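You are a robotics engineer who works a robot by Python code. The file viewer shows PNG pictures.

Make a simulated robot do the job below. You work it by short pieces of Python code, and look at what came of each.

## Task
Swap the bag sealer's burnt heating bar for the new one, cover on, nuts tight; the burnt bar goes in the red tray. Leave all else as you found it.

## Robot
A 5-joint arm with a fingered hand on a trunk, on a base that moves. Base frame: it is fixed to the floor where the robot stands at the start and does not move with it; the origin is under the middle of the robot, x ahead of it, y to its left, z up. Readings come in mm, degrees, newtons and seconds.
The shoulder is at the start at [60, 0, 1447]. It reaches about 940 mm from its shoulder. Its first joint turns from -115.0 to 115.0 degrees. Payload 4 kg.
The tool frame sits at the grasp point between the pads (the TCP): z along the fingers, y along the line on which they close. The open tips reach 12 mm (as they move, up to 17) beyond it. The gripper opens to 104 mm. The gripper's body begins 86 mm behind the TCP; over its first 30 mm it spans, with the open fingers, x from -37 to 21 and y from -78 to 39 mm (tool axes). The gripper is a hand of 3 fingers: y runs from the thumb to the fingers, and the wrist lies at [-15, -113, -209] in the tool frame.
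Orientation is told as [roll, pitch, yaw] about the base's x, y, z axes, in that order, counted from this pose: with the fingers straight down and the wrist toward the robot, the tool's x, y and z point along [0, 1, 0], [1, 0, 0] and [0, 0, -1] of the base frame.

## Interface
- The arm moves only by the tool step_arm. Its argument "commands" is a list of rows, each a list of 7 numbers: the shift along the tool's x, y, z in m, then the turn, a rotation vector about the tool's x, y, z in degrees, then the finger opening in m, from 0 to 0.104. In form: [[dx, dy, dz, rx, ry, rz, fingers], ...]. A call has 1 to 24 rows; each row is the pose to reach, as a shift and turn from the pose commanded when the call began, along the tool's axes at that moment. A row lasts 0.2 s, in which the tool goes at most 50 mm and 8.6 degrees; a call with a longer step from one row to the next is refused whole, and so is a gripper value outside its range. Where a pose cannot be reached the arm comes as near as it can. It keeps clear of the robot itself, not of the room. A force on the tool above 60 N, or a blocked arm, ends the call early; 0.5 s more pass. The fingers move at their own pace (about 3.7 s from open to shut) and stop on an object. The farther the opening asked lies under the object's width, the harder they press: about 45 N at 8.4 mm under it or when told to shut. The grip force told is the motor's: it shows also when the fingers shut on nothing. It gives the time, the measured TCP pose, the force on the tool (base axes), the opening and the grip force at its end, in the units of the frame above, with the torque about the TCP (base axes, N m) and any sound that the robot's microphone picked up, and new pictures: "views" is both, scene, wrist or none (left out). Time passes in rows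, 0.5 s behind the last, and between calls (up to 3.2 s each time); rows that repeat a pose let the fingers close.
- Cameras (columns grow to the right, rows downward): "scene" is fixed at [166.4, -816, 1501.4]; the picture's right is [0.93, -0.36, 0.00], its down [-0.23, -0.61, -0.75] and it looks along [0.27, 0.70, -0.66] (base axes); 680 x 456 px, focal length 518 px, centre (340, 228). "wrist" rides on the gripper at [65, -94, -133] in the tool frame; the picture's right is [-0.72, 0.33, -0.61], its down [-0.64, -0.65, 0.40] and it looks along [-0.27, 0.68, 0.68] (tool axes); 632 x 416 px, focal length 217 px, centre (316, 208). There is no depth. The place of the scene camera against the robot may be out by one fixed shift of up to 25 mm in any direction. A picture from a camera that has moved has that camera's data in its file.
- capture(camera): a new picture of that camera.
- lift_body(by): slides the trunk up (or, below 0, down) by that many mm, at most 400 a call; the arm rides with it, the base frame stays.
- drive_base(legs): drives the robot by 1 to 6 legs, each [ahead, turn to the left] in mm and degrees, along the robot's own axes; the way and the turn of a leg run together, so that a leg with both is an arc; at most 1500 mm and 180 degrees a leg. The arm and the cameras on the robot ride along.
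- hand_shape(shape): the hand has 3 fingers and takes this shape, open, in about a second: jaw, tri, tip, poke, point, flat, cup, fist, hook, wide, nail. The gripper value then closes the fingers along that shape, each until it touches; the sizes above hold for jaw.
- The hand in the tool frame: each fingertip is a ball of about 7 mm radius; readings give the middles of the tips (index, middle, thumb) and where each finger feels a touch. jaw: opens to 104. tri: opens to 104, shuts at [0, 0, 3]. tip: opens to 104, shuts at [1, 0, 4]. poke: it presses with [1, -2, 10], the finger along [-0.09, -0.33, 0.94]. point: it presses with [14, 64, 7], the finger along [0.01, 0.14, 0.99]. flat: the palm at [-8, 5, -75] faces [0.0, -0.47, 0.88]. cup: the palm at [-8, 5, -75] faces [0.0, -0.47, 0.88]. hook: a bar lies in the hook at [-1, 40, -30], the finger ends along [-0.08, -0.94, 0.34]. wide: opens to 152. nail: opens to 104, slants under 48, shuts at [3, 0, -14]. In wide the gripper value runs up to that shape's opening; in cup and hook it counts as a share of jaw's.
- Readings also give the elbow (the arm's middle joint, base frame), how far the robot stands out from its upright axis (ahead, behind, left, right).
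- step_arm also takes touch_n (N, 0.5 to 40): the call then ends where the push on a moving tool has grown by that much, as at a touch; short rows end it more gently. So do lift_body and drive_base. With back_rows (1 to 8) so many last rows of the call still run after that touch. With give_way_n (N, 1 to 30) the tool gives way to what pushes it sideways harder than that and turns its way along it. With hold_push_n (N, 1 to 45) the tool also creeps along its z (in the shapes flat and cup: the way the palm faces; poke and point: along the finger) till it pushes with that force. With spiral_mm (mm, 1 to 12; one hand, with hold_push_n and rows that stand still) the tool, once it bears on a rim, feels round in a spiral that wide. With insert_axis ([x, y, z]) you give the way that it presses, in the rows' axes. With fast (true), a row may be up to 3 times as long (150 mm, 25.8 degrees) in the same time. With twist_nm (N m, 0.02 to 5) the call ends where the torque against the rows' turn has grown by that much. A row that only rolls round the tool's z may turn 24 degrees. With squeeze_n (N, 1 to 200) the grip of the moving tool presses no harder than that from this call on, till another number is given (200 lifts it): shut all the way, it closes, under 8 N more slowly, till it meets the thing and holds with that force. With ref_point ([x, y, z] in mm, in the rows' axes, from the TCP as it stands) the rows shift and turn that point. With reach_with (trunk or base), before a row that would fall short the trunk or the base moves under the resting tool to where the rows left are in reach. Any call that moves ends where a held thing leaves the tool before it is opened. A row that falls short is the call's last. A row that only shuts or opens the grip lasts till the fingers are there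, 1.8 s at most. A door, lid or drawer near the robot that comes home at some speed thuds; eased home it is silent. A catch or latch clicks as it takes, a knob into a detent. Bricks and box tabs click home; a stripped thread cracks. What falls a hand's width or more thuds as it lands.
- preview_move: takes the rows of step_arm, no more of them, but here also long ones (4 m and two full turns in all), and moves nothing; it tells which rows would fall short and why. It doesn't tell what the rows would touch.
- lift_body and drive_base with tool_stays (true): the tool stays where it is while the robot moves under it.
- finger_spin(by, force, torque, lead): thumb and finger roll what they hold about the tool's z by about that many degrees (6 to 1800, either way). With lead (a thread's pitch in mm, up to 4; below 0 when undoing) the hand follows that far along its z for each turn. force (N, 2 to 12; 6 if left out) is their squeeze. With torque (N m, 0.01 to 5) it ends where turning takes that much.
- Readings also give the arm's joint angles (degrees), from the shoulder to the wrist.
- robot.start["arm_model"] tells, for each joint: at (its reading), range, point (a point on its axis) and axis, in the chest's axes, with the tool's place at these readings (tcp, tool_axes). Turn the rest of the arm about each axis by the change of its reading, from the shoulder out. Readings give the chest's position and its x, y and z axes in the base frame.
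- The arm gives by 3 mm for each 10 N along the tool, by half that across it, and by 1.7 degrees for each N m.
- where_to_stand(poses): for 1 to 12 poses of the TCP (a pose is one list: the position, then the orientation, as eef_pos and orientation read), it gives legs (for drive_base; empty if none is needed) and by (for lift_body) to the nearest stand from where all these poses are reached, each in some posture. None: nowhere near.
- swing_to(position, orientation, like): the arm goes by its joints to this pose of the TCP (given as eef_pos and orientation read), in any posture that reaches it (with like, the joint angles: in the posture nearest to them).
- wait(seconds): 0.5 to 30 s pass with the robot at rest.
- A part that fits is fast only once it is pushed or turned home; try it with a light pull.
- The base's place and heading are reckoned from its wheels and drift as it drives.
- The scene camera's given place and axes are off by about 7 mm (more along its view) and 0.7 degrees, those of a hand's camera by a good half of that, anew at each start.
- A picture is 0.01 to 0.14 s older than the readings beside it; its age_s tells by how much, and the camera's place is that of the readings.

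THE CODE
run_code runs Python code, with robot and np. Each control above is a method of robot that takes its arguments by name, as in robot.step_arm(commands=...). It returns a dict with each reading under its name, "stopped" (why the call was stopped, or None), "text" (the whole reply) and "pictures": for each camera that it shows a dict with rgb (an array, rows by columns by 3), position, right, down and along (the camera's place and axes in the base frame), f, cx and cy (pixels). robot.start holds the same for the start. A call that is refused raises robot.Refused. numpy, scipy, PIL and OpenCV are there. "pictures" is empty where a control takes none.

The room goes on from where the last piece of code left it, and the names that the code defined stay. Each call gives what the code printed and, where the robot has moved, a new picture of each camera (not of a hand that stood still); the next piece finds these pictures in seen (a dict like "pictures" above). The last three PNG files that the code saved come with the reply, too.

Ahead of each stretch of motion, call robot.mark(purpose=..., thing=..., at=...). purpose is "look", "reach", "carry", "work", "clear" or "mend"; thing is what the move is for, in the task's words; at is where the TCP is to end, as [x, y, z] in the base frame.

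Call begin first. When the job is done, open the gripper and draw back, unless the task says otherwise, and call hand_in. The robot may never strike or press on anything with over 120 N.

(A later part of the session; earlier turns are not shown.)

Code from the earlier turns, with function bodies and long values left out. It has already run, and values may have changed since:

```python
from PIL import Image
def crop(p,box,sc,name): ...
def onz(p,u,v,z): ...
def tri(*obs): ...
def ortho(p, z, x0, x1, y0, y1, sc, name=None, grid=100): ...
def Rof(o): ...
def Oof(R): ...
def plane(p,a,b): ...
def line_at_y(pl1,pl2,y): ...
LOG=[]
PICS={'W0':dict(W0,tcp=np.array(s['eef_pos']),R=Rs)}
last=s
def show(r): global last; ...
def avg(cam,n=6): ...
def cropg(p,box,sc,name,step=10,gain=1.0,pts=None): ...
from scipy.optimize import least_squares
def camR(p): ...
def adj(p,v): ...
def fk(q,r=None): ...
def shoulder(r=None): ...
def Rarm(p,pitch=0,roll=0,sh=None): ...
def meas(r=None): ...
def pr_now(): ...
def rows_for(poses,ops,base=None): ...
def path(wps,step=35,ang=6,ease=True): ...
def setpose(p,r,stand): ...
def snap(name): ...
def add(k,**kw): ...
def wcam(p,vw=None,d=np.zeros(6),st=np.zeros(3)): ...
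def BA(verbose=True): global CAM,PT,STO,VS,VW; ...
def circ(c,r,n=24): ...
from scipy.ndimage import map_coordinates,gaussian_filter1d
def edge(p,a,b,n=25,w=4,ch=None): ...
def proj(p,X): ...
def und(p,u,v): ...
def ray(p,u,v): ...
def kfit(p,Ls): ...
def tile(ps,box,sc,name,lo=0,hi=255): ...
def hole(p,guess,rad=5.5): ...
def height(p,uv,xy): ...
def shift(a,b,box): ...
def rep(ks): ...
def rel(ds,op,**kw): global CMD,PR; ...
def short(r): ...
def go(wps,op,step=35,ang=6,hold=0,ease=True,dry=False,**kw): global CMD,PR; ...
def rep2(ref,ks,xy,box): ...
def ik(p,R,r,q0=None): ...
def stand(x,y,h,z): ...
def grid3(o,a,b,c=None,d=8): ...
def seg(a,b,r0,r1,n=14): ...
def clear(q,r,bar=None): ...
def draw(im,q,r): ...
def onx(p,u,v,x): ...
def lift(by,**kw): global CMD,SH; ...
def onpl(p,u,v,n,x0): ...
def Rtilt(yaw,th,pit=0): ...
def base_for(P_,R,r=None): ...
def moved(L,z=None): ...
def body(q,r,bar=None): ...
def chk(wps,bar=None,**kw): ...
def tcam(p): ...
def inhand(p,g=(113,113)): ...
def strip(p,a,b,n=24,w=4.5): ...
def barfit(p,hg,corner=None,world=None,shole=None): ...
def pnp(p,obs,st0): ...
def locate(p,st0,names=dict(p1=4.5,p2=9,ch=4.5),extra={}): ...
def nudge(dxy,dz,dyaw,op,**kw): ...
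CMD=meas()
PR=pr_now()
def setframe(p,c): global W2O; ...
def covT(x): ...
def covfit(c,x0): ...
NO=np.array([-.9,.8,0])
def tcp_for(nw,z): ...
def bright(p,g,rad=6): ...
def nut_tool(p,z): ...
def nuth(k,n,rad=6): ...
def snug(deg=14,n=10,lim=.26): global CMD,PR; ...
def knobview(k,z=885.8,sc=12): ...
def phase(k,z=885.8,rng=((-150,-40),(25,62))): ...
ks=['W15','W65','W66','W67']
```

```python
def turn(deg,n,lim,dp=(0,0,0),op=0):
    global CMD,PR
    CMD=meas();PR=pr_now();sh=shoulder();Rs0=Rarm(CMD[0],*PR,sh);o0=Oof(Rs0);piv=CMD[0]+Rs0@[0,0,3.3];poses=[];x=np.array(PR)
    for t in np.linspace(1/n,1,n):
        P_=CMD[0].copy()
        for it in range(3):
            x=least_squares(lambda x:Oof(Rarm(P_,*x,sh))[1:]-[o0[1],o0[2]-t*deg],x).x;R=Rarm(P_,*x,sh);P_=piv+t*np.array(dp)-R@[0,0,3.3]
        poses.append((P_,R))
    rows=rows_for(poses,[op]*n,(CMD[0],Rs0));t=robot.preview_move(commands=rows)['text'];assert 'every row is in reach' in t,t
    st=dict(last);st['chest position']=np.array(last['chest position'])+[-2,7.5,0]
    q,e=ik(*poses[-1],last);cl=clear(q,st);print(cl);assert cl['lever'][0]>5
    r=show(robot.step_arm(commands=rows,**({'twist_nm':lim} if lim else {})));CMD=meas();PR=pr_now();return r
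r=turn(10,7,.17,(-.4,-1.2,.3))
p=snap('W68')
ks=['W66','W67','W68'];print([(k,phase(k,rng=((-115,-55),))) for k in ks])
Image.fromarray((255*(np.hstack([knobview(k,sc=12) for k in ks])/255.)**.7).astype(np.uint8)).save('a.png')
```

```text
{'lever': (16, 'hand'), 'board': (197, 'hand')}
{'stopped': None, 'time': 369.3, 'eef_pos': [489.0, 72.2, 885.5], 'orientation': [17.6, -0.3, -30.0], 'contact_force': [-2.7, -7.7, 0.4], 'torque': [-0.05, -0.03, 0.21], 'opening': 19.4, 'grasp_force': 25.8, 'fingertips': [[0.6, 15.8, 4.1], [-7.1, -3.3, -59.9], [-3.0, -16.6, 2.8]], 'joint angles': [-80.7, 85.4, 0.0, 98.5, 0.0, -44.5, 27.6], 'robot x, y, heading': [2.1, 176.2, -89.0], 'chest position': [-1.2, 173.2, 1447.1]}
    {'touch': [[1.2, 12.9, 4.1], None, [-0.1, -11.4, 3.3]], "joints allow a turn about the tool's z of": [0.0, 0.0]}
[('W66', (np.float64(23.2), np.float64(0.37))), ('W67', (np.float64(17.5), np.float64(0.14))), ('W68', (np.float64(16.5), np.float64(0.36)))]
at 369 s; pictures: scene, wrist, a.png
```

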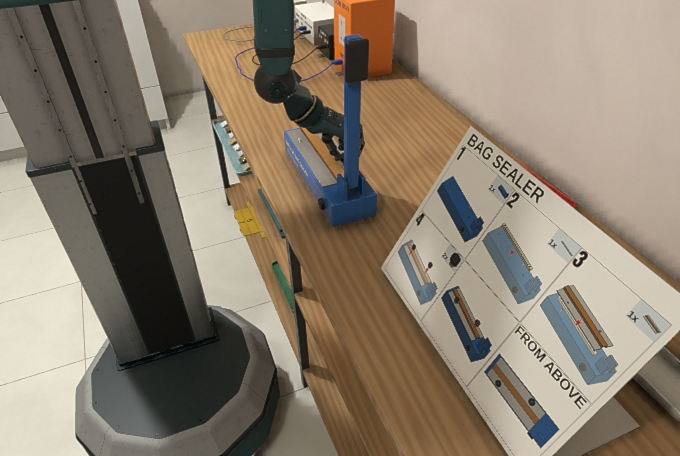

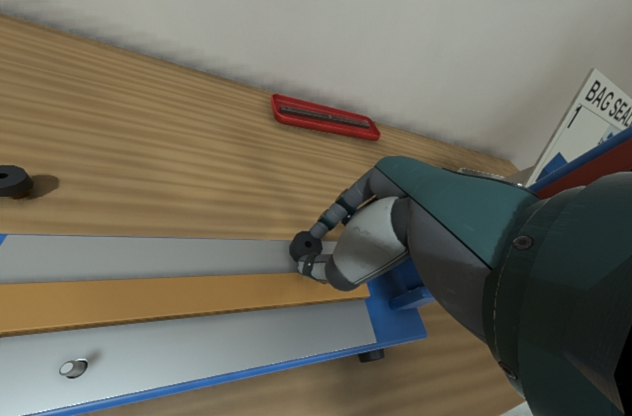

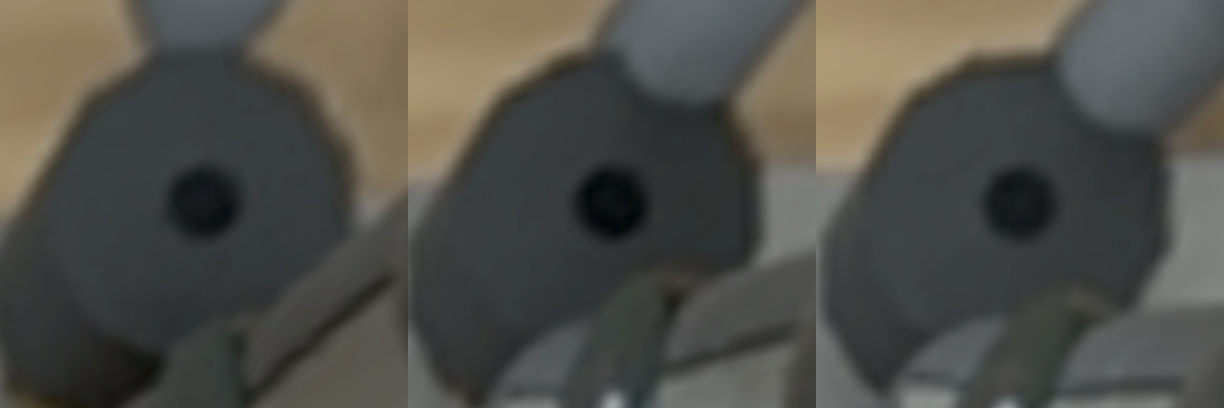

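```python
robot.mark(purpose='clear',thing='second cover nut',at=[489,72,912])
r=rel([[0,0,0]],38,squeeze_n=8)
SH=shoulder();CMD=meas();PR=pr_now()
G=tcp_for(PT['p1'],16)
for ro in (0,2,4,6):
    wps=[[CMD[0][0]-2,CMD[0][1]-3,908,PR[0],PR[1]-2],[515,170,918,0,10],[G[0]-8,G[1]-14,890,0,ro],[*G,0,ro]]
    poses,_=path(wps+[[G[0],G[1]+2,G[2]-18,0,ro]],35,6);t=robot.preview_move(commands=rows_for(poses,[38]*len(poses)))['text'];print(ro,t[:200])
    if 'every row' in t: break
robot.mark(purpose='reach',thing='first cover nut',at=[float(v) for v in tcp_for(PT['p1'],-1)])
r=go(wps,38,step=35)
p=snap('W69');c=wcam(p,None,np.zeros(6),STO[6]);h=hole(p,proj(c,PT['p1']));print(h,proj(c,PT['p1']),onz(c,*h,PT['p1'][2])-PT['p1'])
cropg(p,(260,200,360,310),9,'a.png',gain=1.6)
```

```text
{'stopped': None, 'time': 371.0, 'eef_pos': [488.6, 74.0, 887.2], 'orientation': [17.5, -0.1, -30.0], 'contact_force': [0.3, 0.1, 0.8], 'torque': [0.02, 0.02, 0.02], 'opening': 38.9, 'grasp_force': 0.2, 'fingertips': [[0.0, 26.6, 3.9], [-8.4, -3.7, -48.3], [-0.9, -27.1, 2.9]], 'joint angles': [-80.7, 85.4, 0.0, 98.4, 0.0, -44.4, 27.7], 'robot x, y, heading': [2.1, 176.3, -89.0], 'chest position': [-0.8, 173.6, 1448.2]}
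    {'mean force': [-1.02, -2.81, -0.21], "joints allow a turn about the tool's z of": [0.0, 0.0]}
   meas [488.8  73.2 887.3]
0 would fall short: row 12, 13 (row 12: the arm would meet the robot's body; short by 20.0 mm and 0.0 degrees; no clear posture reaches the last pose from here; with reach_with the robot looks for a pla
2 would fall short: row 12, 13 (row 12: the arm would meet the robot's body; short by 13.0 mm and 0.0 degrees; no clear posture reaches the last pose from here; with reach_with the robot looks for a pla
4 would fall short: row 12, 13 (row 12: the arm would meet the robot's body; short by 4.0 mm and 0.0 degrees; no clear posture reaches the last pose from here; with reach_with the robot looks for a plac
6 would fall short: row 13 (row 13: the arm would meet the robot's body; short by 10.0 mm and 0.0 degrees; no clear posture reaches the last pose from here; with reach_with the robot looks for a place f
{'stopped': None, 'time': 373.9, 'eef_pos': [576.9, 320.5, 837.5], 'orientation': [3.6, 0.2, 12.8], 'contact_force': [-0.6, 0.2, -1.1], 'torque': [-0.01, -0.03, 0.01], 'opening': 38.9, 'grasp_force': 0.0, 'fingertips': [[0.0, 26.6, 3.9], [-7.9, -3.1, -46.8], [-0.9, -27.1, 2.9]], 'joint angles': [-106.8, 98.4, 0.0, 59.5, 0.0, -14.9, 6.1], 'robot x, y, heading': [2.1, 176.3, -89.0], 'chest position': [-0.8, 173.6, 1448.2]}
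    {"joints allow a turn about the tool's z of": [0.0, 0.0]}
   rows 12 meas [577.5 319.8 838.3] aim [576.7 320.  837.9] [ 3.6  0.2 13.2]
[302.4 253.4] [301.5 252.9] [ 0.4 -0.9  0. ]
at 374 s; pictures: scene, wrist, a.png
```

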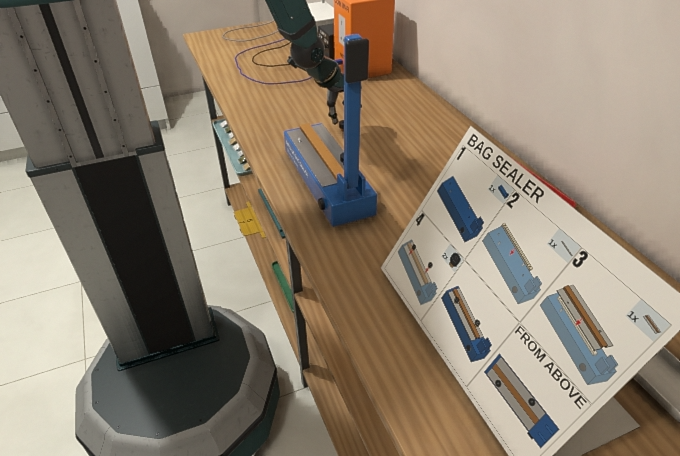

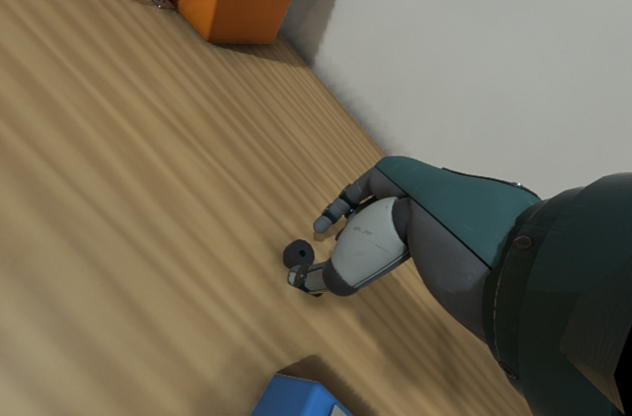

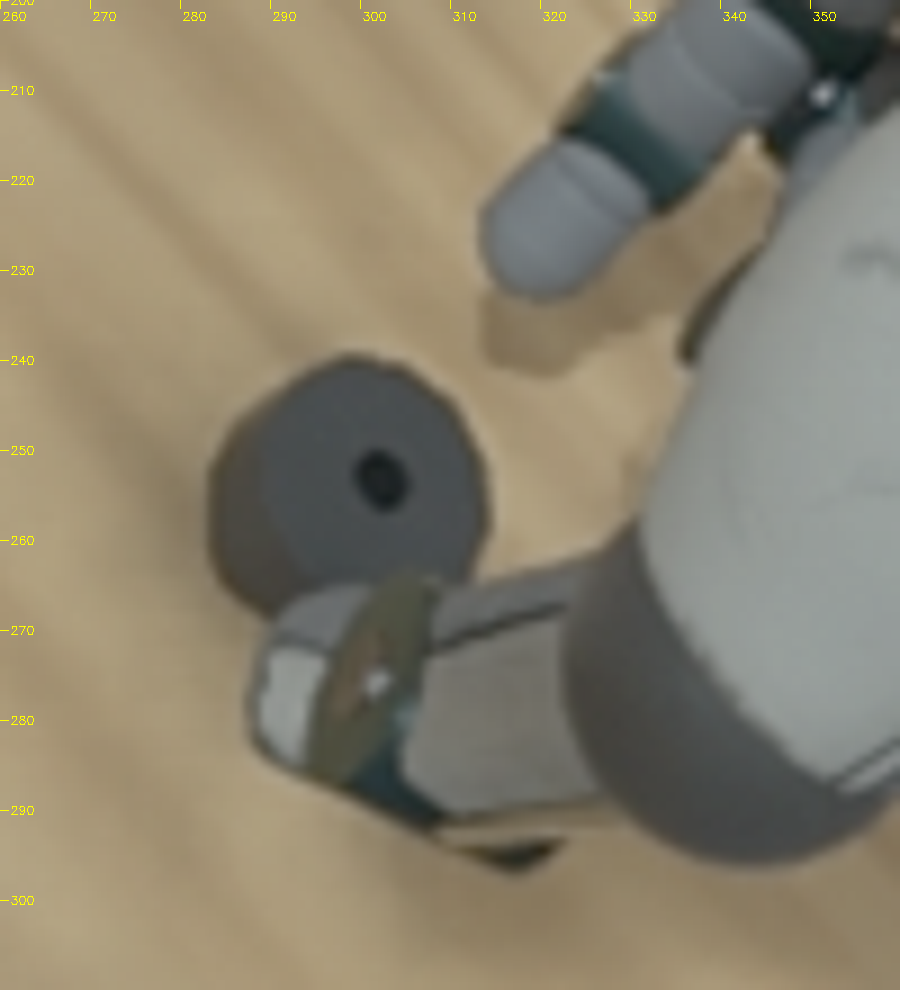

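```python
import inspect
nw=onz(c,*h,PT['p1'][2]); d=tcp_for(nw,-.5)-PICS['W69']['tcp'];print(nw,d,CMD[0]+d, tcp_for(nw,-.5), NO)
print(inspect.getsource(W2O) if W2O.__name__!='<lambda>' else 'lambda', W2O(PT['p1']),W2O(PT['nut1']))
for roll in (6,7,8,9,10):
    go([[*(CMD[0]+d),0,roll]],36,step=9,dry=True)
poses=[(CMD[0]+np.array(x,float),CMD[1]) for x in (d*.5,d)]
print(robot.preview_move(commands=rows_for(poses,[36,36]))['text'])
from PIL import Image
Image.fromarray(PICS['W69']['rgb'].astype('uint8')).resize((1264,832)).save('a.png')
Image.fromarray(PICS['W69']['scene']['rgb'].astype('uint8')).resize((1360,912)).save('b.png')
```

```text
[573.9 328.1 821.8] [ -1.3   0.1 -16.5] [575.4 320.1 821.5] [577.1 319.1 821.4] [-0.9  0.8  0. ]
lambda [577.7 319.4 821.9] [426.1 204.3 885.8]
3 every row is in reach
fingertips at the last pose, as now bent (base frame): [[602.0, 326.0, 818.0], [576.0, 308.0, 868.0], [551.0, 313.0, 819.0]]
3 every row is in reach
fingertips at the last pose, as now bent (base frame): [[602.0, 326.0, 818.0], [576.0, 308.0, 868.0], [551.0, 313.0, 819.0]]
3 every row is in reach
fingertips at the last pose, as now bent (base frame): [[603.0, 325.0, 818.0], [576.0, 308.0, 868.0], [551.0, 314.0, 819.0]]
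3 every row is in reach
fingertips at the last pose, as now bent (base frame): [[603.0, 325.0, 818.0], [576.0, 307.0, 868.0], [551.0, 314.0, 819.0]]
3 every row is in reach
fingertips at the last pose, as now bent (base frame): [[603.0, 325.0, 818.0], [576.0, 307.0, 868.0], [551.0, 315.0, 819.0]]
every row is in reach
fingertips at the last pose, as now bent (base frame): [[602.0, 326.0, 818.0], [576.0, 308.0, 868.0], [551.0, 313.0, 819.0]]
at 374 s; pictures: scene, wrist, a.png, b.png
```

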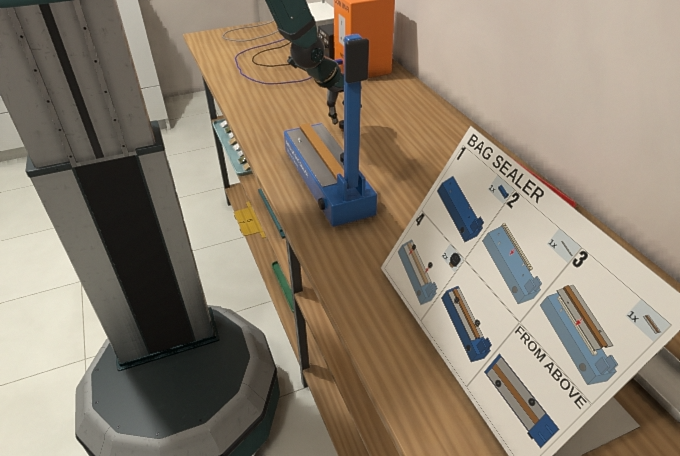

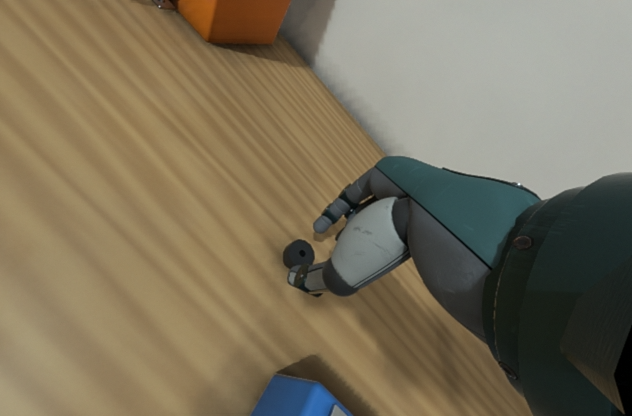

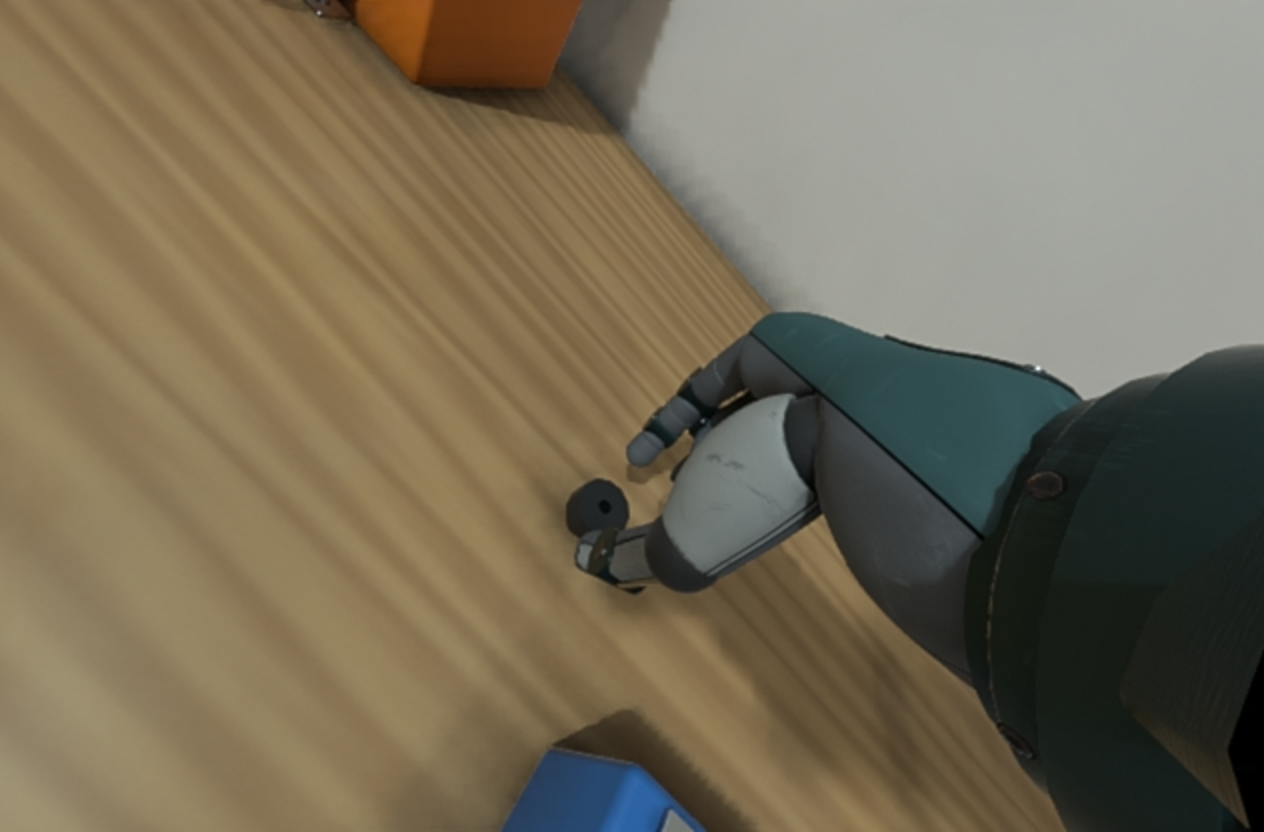

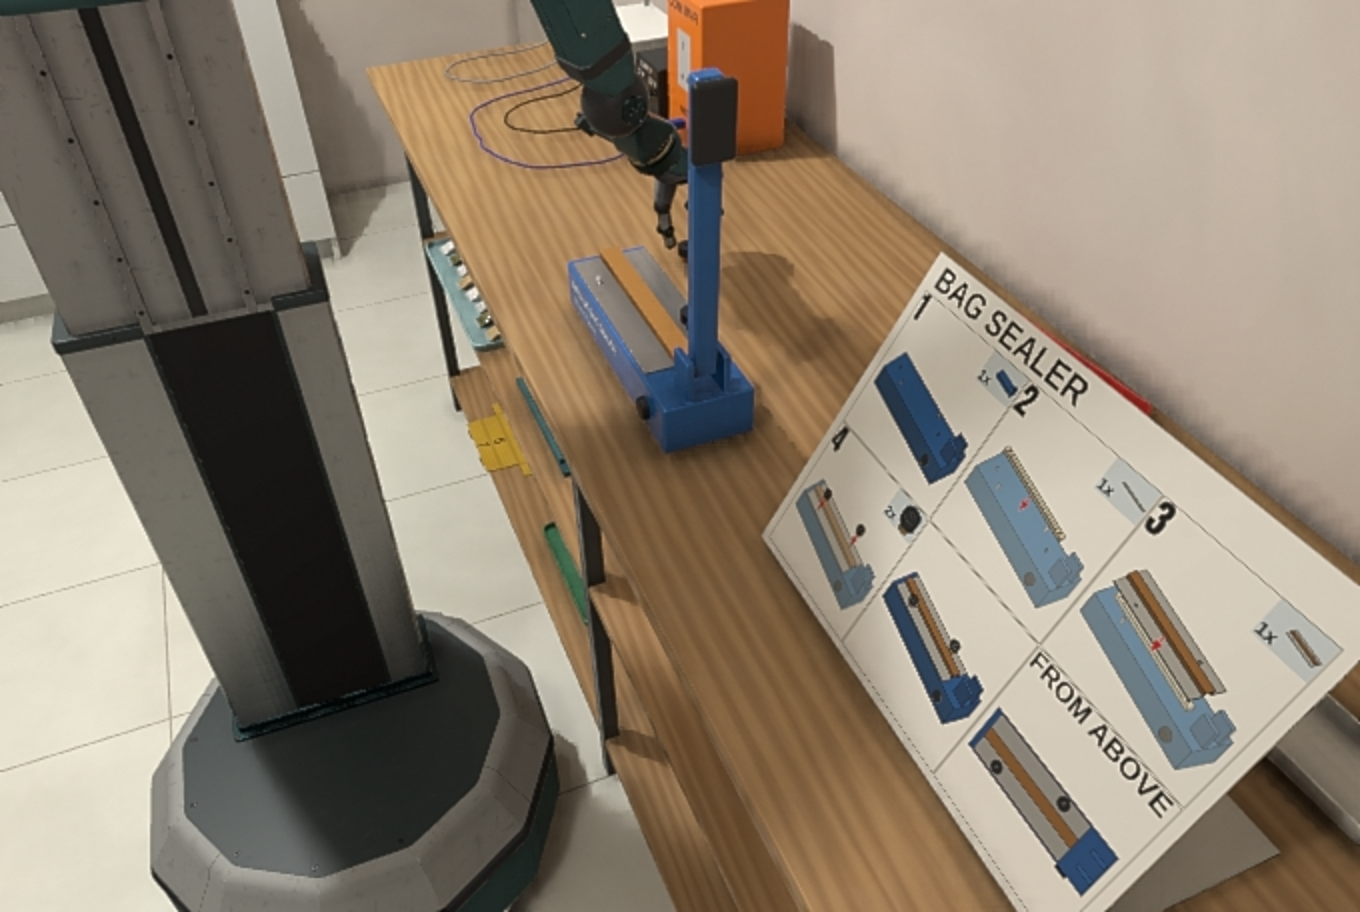

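```python
robot.mark(purpose='reach',thing='first cover nut',at=[float(v) for v in CMD[0]+d])
r=rel([d*.5,d,d,d,d],[38,36,36,0,0],squeeze_n=8)
print(r['text'])
p=snap('W70');print(hole(p,(313,246)),nut_tool(p,-0.76))
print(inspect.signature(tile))
tile([PICS['W5'],PICS['W70']],(260,190,370,300),6,'a.png')
```

```text
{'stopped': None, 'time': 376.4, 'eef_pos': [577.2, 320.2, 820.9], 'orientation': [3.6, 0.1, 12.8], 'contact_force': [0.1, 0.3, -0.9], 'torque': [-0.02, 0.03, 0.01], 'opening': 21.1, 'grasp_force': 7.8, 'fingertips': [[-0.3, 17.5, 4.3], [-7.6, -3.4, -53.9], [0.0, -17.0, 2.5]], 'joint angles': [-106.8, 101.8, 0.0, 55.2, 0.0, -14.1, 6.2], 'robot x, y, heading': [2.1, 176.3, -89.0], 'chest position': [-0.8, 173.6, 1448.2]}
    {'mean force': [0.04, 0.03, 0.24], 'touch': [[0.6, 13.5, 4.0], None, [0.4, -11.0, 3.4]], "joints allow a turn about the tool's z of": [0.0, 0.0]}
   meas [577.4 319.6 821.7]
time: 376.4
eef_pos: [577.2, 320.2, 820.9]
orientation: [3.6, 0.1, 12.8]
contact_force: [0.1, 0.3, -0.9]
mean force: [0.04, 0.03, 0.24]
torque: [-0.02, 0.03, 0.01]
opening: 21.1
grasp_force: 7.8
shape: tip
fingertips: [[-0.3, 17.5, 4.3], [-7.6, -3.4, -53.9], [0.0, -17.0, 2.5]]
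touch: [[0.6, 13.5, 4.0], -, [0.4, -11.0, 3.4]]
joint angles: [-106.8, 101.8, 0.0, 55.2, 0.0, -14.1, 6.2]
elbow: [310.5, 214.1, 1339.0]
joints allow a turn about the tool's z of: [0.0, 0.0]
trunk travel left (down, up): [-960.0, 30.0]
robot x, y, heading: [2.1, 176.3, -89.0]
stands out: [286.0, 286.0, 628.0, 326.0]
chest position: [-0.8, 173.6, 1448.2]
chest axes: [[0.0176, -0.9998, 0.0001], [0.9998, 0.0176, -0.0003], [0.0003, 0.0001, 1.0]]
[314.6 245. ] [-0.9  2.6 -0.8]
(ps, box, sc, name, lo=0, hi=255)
at 376 s; pictures: scene, wrist, a.png
```

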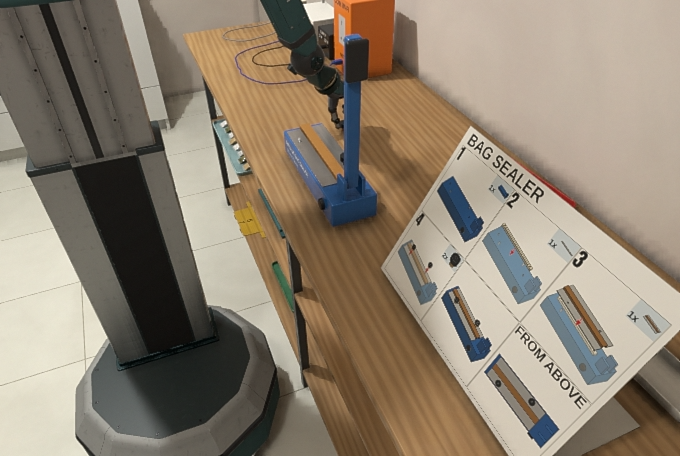

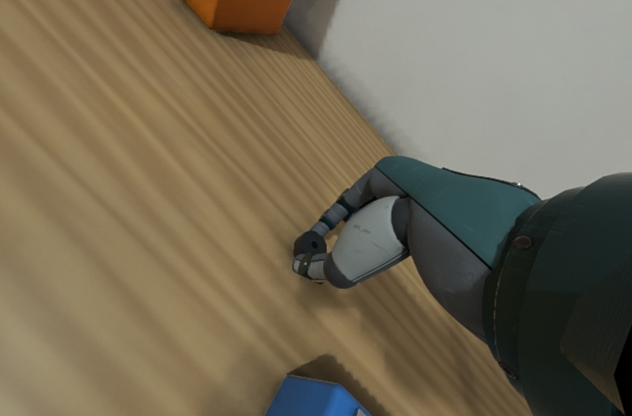

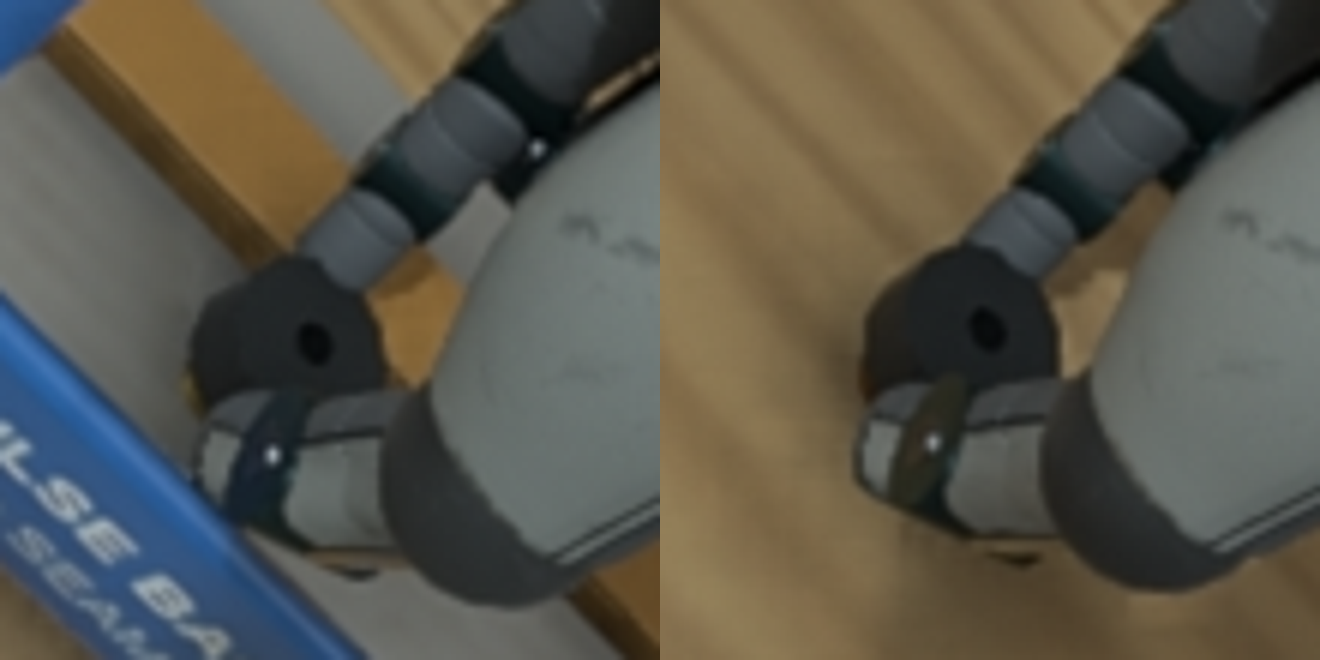

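```python
T=tcp_for(PT['nut1'],17);print(T)
robot.mark(purpose='carry',thing='first cover nut',at=[float(v) for v in tcp_for(PT['nut1'],2)])
wps=[[573,317,850,0,6],[555,303,895,0,6],[510,268,915,0,6],[450,222,914,0,6],[*T,0,6]]
r=go(wps,0,step=30)
p=snap('W71');print(hole(p,(313,246)),nut_tool(p,-0.76),p['tcp'])
tile([PICS['W11'],PICS['W71']],(240,190,370,320),5,'a.png')
c71=wcam(p,None,np.zeros(6),STO[6])
print({k:np.round(proj(c71,PT[k]),1) for k in ('stud1','hole1','nut2','topL','covL','covLb','ridL','ridLb','ridR','ridRb','covR','covRb','topR','knob','botL','botR')})
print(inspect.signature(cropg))
```

```text
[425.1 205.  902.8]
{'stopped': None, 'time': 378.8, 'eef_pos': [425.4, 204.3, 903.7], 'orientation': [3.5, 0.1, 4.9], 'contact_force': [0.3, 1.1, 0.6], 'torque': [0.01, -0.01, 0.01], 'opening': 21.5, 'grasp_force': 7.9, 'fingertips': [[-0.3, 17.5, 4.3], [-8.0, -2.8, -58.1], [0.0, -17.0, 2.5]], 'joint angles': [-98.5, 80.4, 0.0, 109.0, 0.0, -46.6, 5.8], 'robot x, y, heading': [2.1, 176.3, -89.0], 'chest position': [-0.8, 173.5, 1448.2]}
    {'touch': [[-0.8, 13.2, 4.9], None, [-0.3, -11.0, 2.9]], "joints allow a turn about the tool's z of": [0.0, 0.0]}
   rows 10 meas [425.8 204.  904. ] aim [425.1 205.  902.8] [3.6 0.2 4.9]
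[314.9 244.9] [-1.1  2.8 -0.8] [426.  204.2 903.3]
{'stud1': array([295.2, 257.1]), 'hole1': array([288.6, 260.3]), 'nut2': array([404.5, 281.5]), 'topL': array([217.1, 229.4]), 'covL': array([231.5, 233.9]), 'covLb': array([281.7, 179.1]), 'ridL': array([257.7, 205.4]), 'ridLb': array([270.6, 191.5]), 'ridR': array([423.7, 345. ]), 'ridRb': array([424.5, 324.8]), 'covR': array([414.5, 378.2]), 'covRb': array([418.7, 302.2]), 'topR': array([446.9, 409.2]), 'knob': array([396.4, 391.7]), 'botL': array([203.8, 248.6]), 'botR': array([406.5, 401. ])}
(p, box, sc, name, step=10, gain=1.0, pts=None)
at 379 s; pictures: scene, wrist, a.png
```

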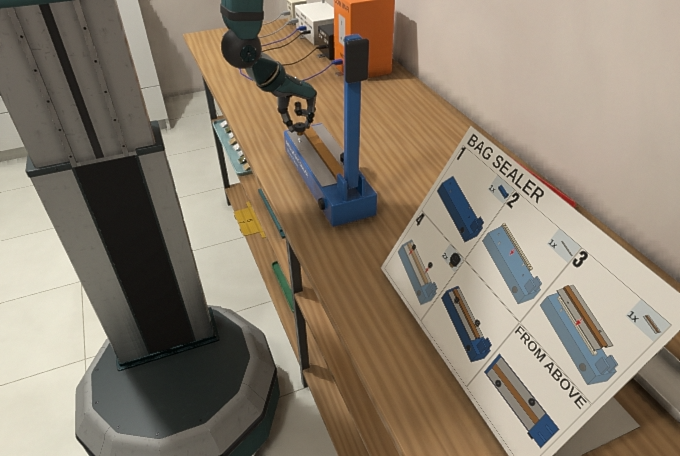

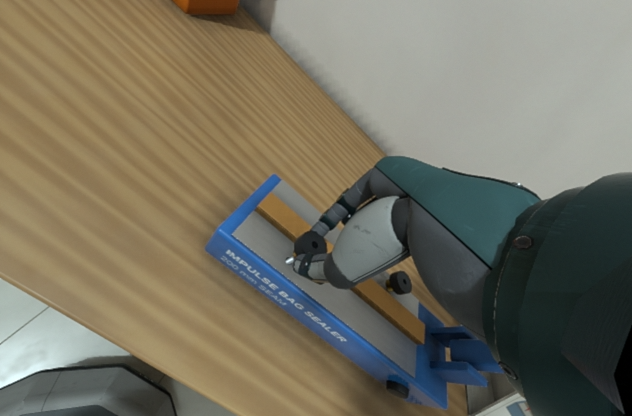

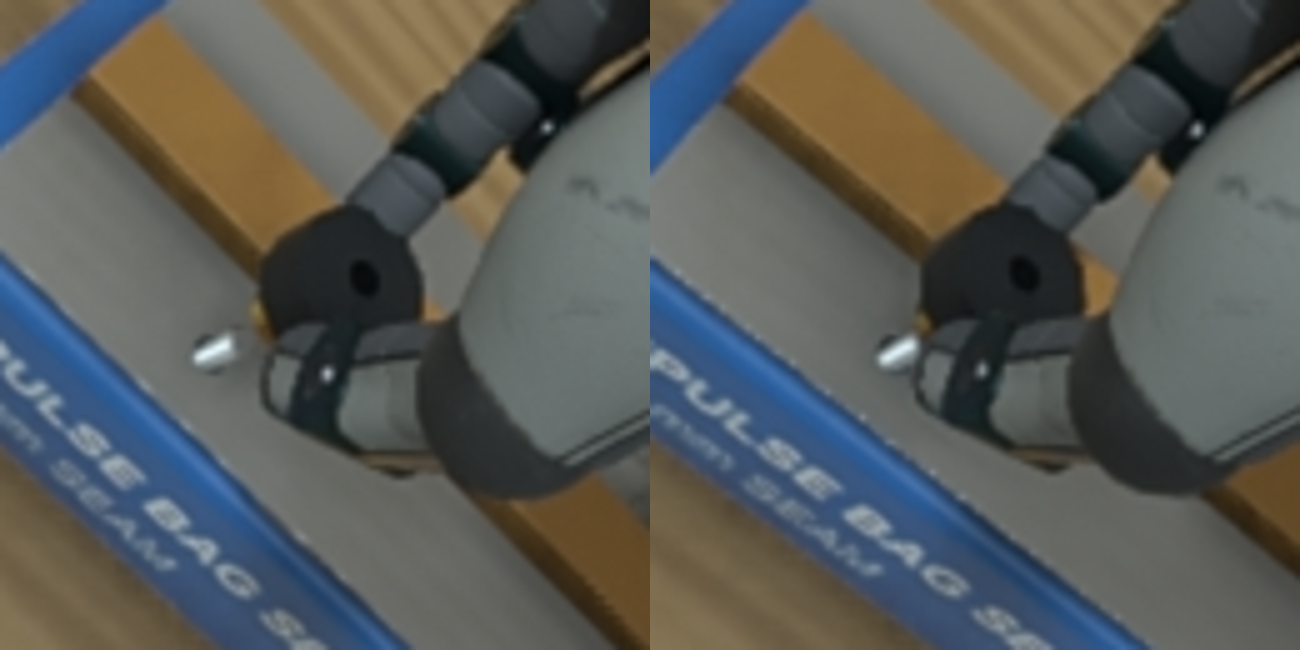

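```python
p=PICS['W71']
names=('stud1','hole1','nut2','topL','covL','covLb','ridL','ridLb','ridR','ridRb','covR','topR','knob','botL')
pts={k:proj(c71,PT[k]) for k in names}
try:
    cropg(p,(195,165,335,285),8,'a.png',pts=pts)
except Exception as e:
    print(e); pts=list(pts.values()); cropg(p,(195,165,335,285),8,'a.png',pts=pts)
cropg(p,(360,260,480,416),7,'b.png',pts=pts,gain=1.6)
c11=wcam(PICS['W11'])
print(proj(c11,PT['stud1']),proj(c11,PT['hole1']),c11['tcp'],hole(PICS['W11'],(313,246)),nut_tool(PICS['W11'],-.76))
tile([PICS['W11'],PICS['W71']],(272,240,312,275),16,'c.png')
print(hole(p,proj(c71,PT['nut2']),4.5))
```

```text
cannot reshape array of size 1 into shape (2)
[288.6 258. ] [281.9 260.6] [423.1 211.3 912.3] [312.9 245.8] [ 0.2  0.8 -0.8]
[404.7 281.7]
at 379 s; pictures: a.png, b.png, c.png
```

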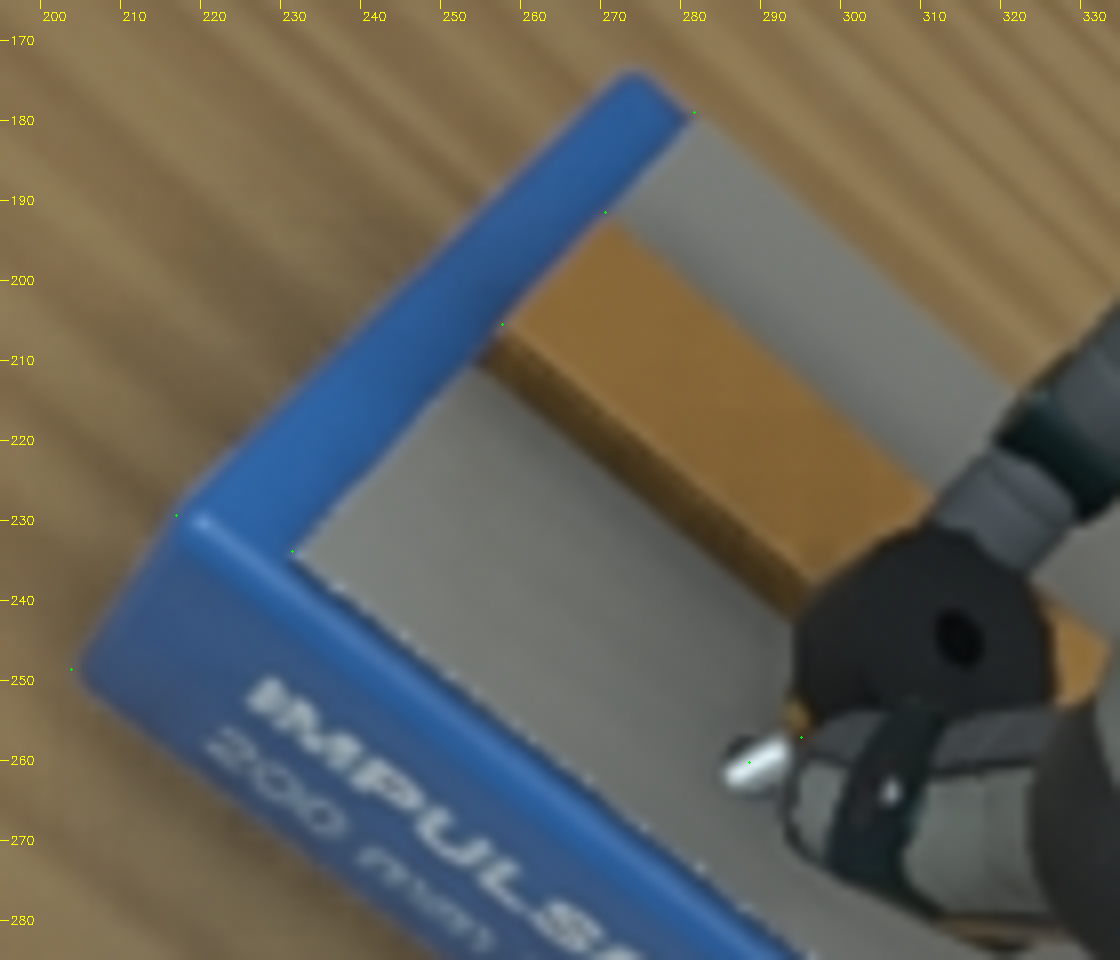

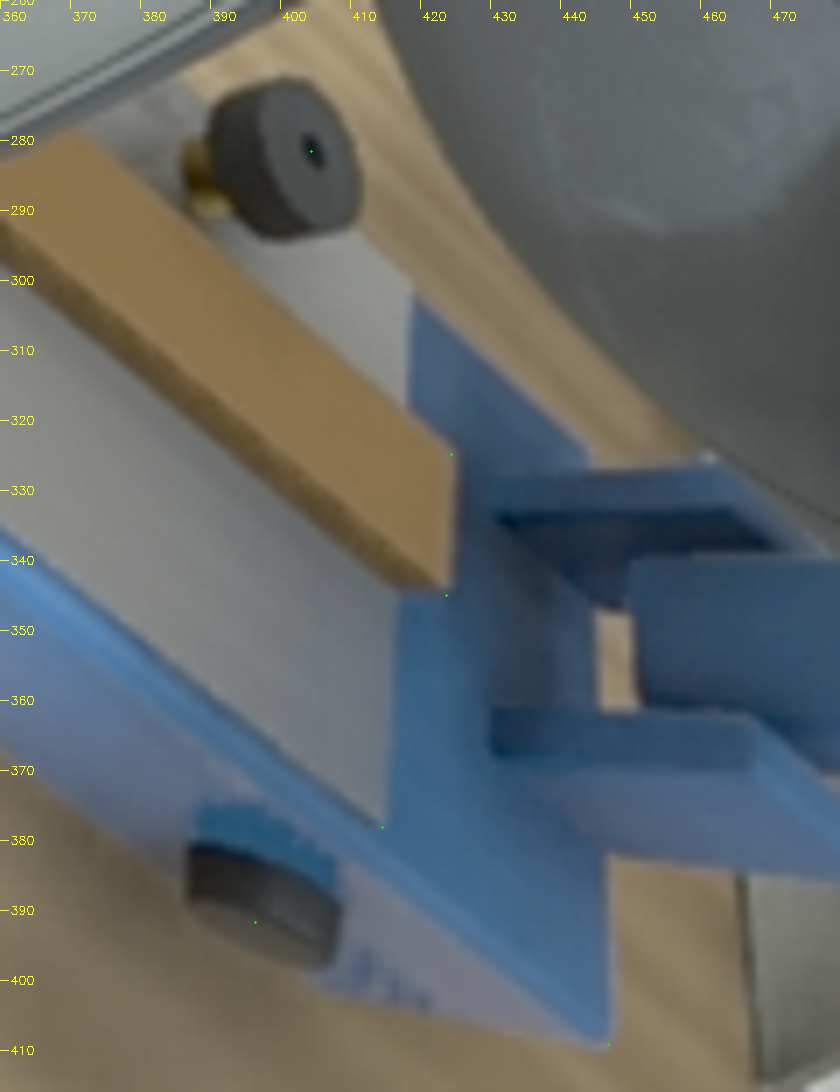

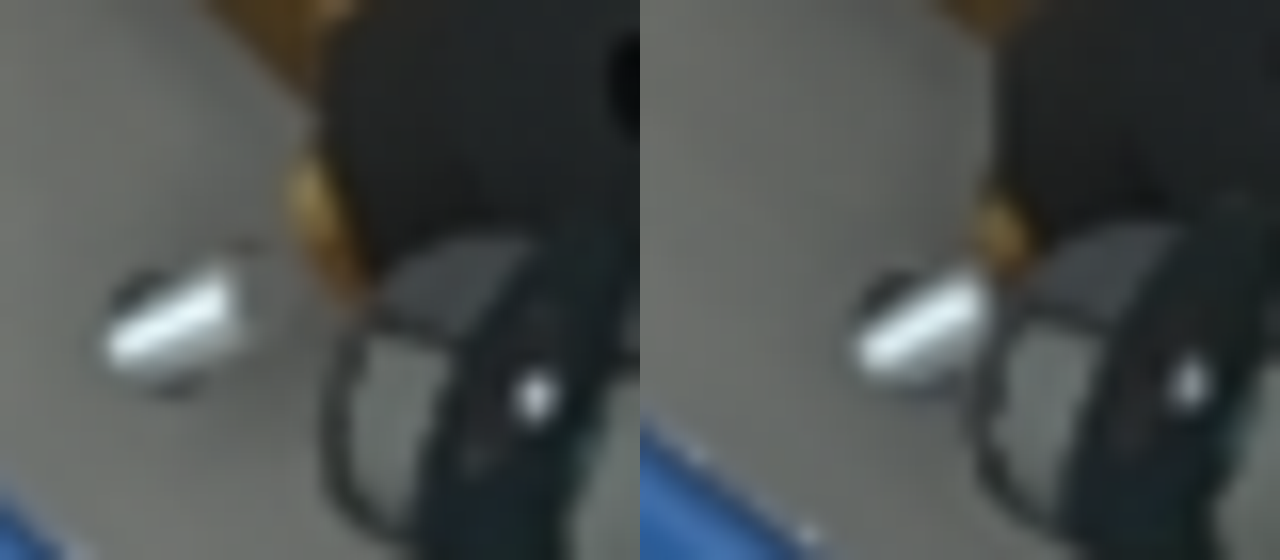

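```python
p=PICS['W71']
c71=pnp(p,dict(nut2=hole(p,(404.5,281.5),4.5),hole1=np.array([288.7,260.6]),covL=np.array([231.5,234.2]),ridL=np.array([257.7,205.4]),ridLb=np.array([270.6,191.6])),STO[6])
def circ(cn,ax,r,n=40):
    ax=ax/np.linalg.norm(ax);u=np.cross(ax,[1,0,0]);u/=np.linalg.norm(u);v=np.cross(ax,u);a=np.linspace(0,2*np.pi,n,endpoint=False)
    return cn+r*(np.outer(np.cos(a),u)+np.outer(np.sin(a),v))
def nutpts(c,top,ax=np.array([0,0,1.]),R_=13,H=14,r_=6,HH=23):
    P=np.vstack([circ(top,ax,R_),circ(top-H*ax,ax,R_),circ(top-HH*ax,ax,r_),[top]])
    return np.array([proj(c,q) for q in P])
t11=c11['tcp']+c11['R']@nut_tool(PICS['W11'],-.76);t71=c71['tcp']+c71['R']@nut_tool(p,-.76);print(t11,t71)
c70=wcam(PICS['W70'],None,np.zeros(6),STO[6]);print(c70['tcp'],onz(c70,*hole(PICS['W70'],(313,246)),821.8))
cropg(PICS['W11'],(275,220,335,275),12,'a.png',pts=nutpts(c11,t11),gain=1.8)
cropg(p,(275,220,335,275),12,'b.png',pts=nutpts(c71,t71),gain=1.8)
cropg(p,(375,260,425,305),14,'c.png',pts=nutpts(c71,PT['nut2']),gain=1.8)
```

```text
pnp [-1.5  7.9  0.8] [-0.   0.   0.  -0.1 -0.1 -0.1  0.1  0.2 -0.   0. ] [423.7 211.8 903. ] [3.5 0.  5.7]
[423.8 211.7 913. ] [426.7 210.9 903.7]
[573.8 329.2 821.3] [576.7 328.8 821.8]
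at 379 s; pictures: a.png, b.png, c.png
```

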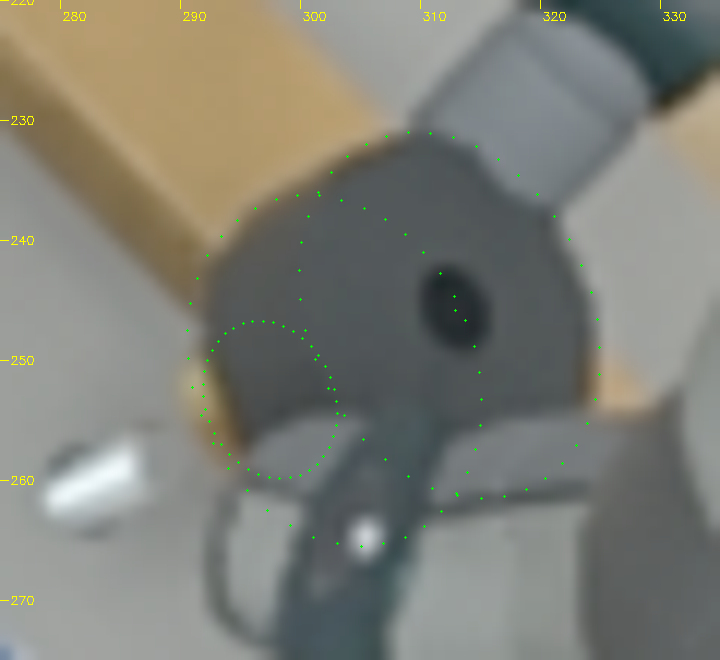

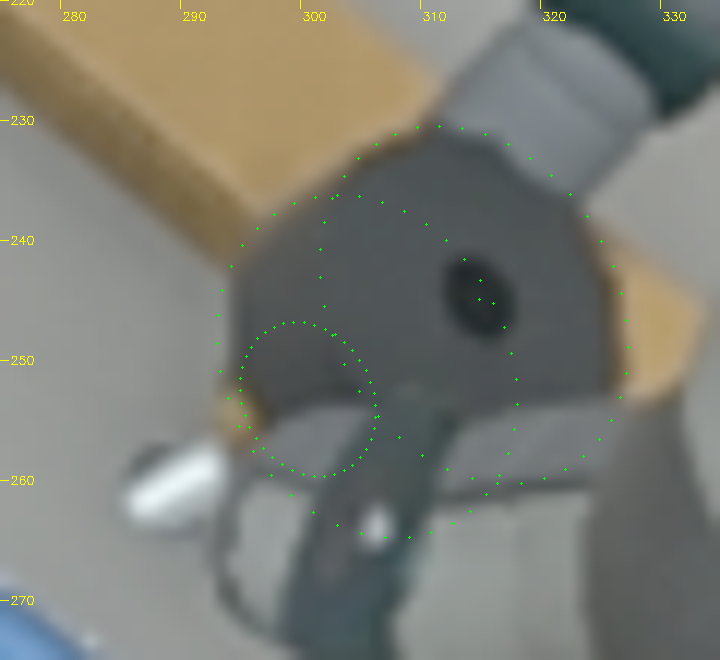

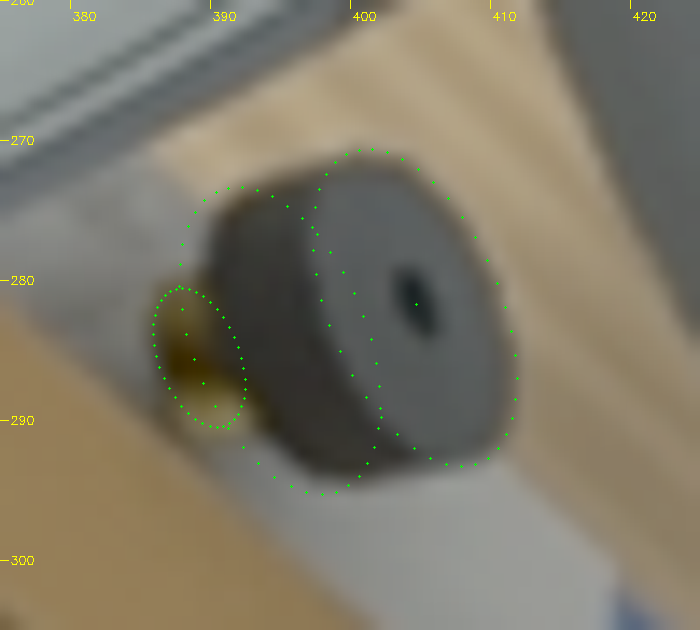

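```python
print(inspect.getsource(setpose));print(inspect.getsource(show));print(list(PICS['W11'].keys()))
for k in ['W5','W10','W11','W12']+['W%d'%i for i in range(58,72)]:
    if k in PICS:
        q=PICS[k]
        try: print(k,np.round(q['tcp'],1),np.round(hole(q,(313,246)),1),np.round(nut_tool(q,-.76),1))
        except Exception as e: print(k,e)
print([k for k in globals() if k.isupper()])
```

```text
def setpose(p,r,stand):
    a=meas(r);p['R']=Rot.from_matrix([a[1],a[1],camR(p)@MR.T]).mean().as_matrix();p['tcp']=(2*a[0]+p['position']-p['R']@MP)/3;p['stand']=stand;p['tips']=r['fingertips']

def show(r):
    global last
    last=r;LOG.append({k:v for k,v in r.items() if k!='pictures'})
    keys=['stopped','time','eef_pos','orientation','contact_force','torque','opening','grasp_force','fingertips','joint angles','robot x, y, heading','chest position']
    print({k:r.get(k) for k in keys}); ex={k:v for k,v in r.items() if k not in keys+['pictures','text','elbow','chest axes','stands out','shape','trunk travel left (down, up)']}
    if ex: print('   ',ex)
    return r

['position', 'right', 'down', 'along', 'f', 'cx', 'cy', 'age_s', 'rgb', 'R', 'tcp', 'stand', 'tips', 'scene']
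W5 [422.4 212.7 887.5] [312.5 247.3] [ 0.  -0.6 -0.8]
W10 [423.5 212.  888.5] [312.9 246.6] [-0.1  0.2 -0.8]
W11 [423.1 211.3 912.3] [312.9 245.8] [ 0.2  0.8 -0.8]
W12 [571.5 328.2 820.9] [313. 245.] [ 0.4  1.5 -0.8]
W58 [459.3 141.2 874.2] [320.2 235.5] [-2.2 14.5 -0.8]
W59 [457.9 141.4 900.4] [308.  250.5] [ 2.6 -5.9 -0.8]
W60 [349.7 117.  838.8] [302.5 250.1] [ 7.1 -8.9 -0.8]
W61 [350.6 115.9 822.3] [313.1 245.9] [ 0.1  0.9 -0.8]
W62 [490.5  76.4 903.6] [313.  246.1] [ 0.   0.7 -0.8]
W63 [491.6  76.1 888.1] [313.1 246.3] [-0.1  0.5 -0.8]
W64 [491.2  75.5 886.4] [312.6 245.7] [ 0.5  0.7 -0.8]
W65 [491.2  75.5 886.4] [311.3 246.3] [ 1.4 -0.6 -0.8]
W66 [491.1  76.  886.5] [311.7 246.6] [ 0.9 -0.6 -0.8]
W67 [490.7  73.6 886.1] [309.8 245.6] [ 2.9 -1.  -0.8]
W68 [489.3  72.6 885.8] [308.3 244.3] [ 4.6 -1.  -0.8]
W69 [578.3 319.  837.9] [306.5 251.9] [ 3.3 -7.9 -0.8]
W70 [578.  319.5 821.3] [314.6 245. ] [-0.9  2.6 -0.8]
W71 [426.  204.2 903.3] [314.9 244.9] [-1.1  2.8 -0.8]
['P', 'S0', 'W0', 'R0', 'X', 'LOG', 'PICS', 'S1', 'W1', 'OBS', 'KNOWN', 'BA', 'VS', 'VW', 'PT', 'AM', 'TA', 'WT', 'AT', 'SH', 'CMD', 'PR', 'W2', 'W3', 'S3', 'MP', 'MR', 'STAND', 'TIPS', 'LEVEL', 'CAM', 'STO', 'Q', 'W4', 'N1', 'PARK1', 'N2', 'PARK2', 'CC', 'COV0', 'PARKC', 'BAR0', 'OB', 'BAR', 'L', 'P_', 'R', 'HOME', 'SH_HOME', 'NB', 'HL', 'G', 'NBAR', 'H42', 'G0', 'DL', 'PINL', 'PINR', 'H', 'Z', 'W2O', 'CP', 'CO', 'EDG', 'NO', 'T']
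at 379 s; pictures: none, as the robot has not moved
```

```python
for k in ['W5','W10','W11','W12','W61','W62','W63','W70','W71']:
    q=PICS[k];L_=[l for l in LOG if l.get('fingertips')==q['tips']]
    print(k,q['tips'],np.round(nut_tool(q,-.76),1),[(l.get('touch'),l['opening']) for l in L_][:2])
tile([PICS['W11'],PICS['W62'],PICS['W70'],PICS['W71']],(280,222,332,272),7,'a.png',0,140)
```

```text
W5 [[-0.1, 17.6, 4.9], [-8.0, -3.4, -56.6], [0.2, -18.4, 2.6]] [ 0.  -0.6 -0.8] [([[-0.4, 12.7, 3.7], None, [1.5, -13.1, 2.0]], 23.2)]
W10 [[1.5, 22.6, 4.1], [-9.5, -3.8, -50.7], [-0.9, -24.7, 2.7]] [-0.1  0.2 -0.8] [(None, 33.4)]
W11 [[1.2, 17.8, 3.1], [-8.5, -3.1, -57.7], [0.5, -18.0, 3.3]] [ 0.2  0.8 -0.8] [([[0.4, 13.4, 2.7], None, [1.1, -11.6, 3.8]], 24.0), ([[0.2, 12.8, 2.7], None, [0.5, -11.8, 3.2]], 24.0)]
W12 [[1.2, 17.8, 3.1], [-9.2, -2.4, -58.9], [1.1, -17.4, 1.2]] [ 0.4  1.5 -0.8] [([[1.2, 12.9, 2.9], None, [1.2, -12.6, 1.7]], 25.0), ([[0.4, 12.5, 2.7], None, [1.5, -12.1, 2.7]], 25.3)]
W61 [[0.6, 17.7, 4.4], [-9.1, -4.7, -54.2], [-0.1, -18.0, 2.9]] [ 0.1  0.9 -0.8] [([[1.7, 12.3, 4.7], None, [0.3, -12.3, 3.0]], 22.6)]
W62 [[0.6, 17.7, 4.4], [-9.2, -2.7, -57.3], [-0.1, -18.0, 2.9]] [ 0.   0.7 -0.8] [([[0.9, 12.9, 4.2], None, [0.5, -11.8, 3.8]], 22.6)]
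W63 [[-0.5, 16.6, 4.0], [-9.2, -2.7, -57.3], [-0.1, -18.0, 2.9]] [-0.1  0.5 -0.8] [([[1.4, 12.5, 4.6], None, [0.0, -11.9, 2.7]], 22.4)]
W70 [[-0.3, 17.5, 4.3], [-7.6, -3.4, -53.9], [0.0, -17.0, 2.5]] [-0.9  2.6 -0.8] [([[0.6, 13.5, 4.0], None, [0.4, -11.0, 3.4]], 21.1)]
W71 [[-0.3, 17.5, 4.3], [-8.0, -2.8, -58.1], [0.0, -17.0, 2.5]] [-1.1  2.8 -0.8] [([[-0.8, 13.2, 4.9], None, [-0.3, -11.0, 2.9]], 21.5)]
at 379 s; pictures: a.png
```

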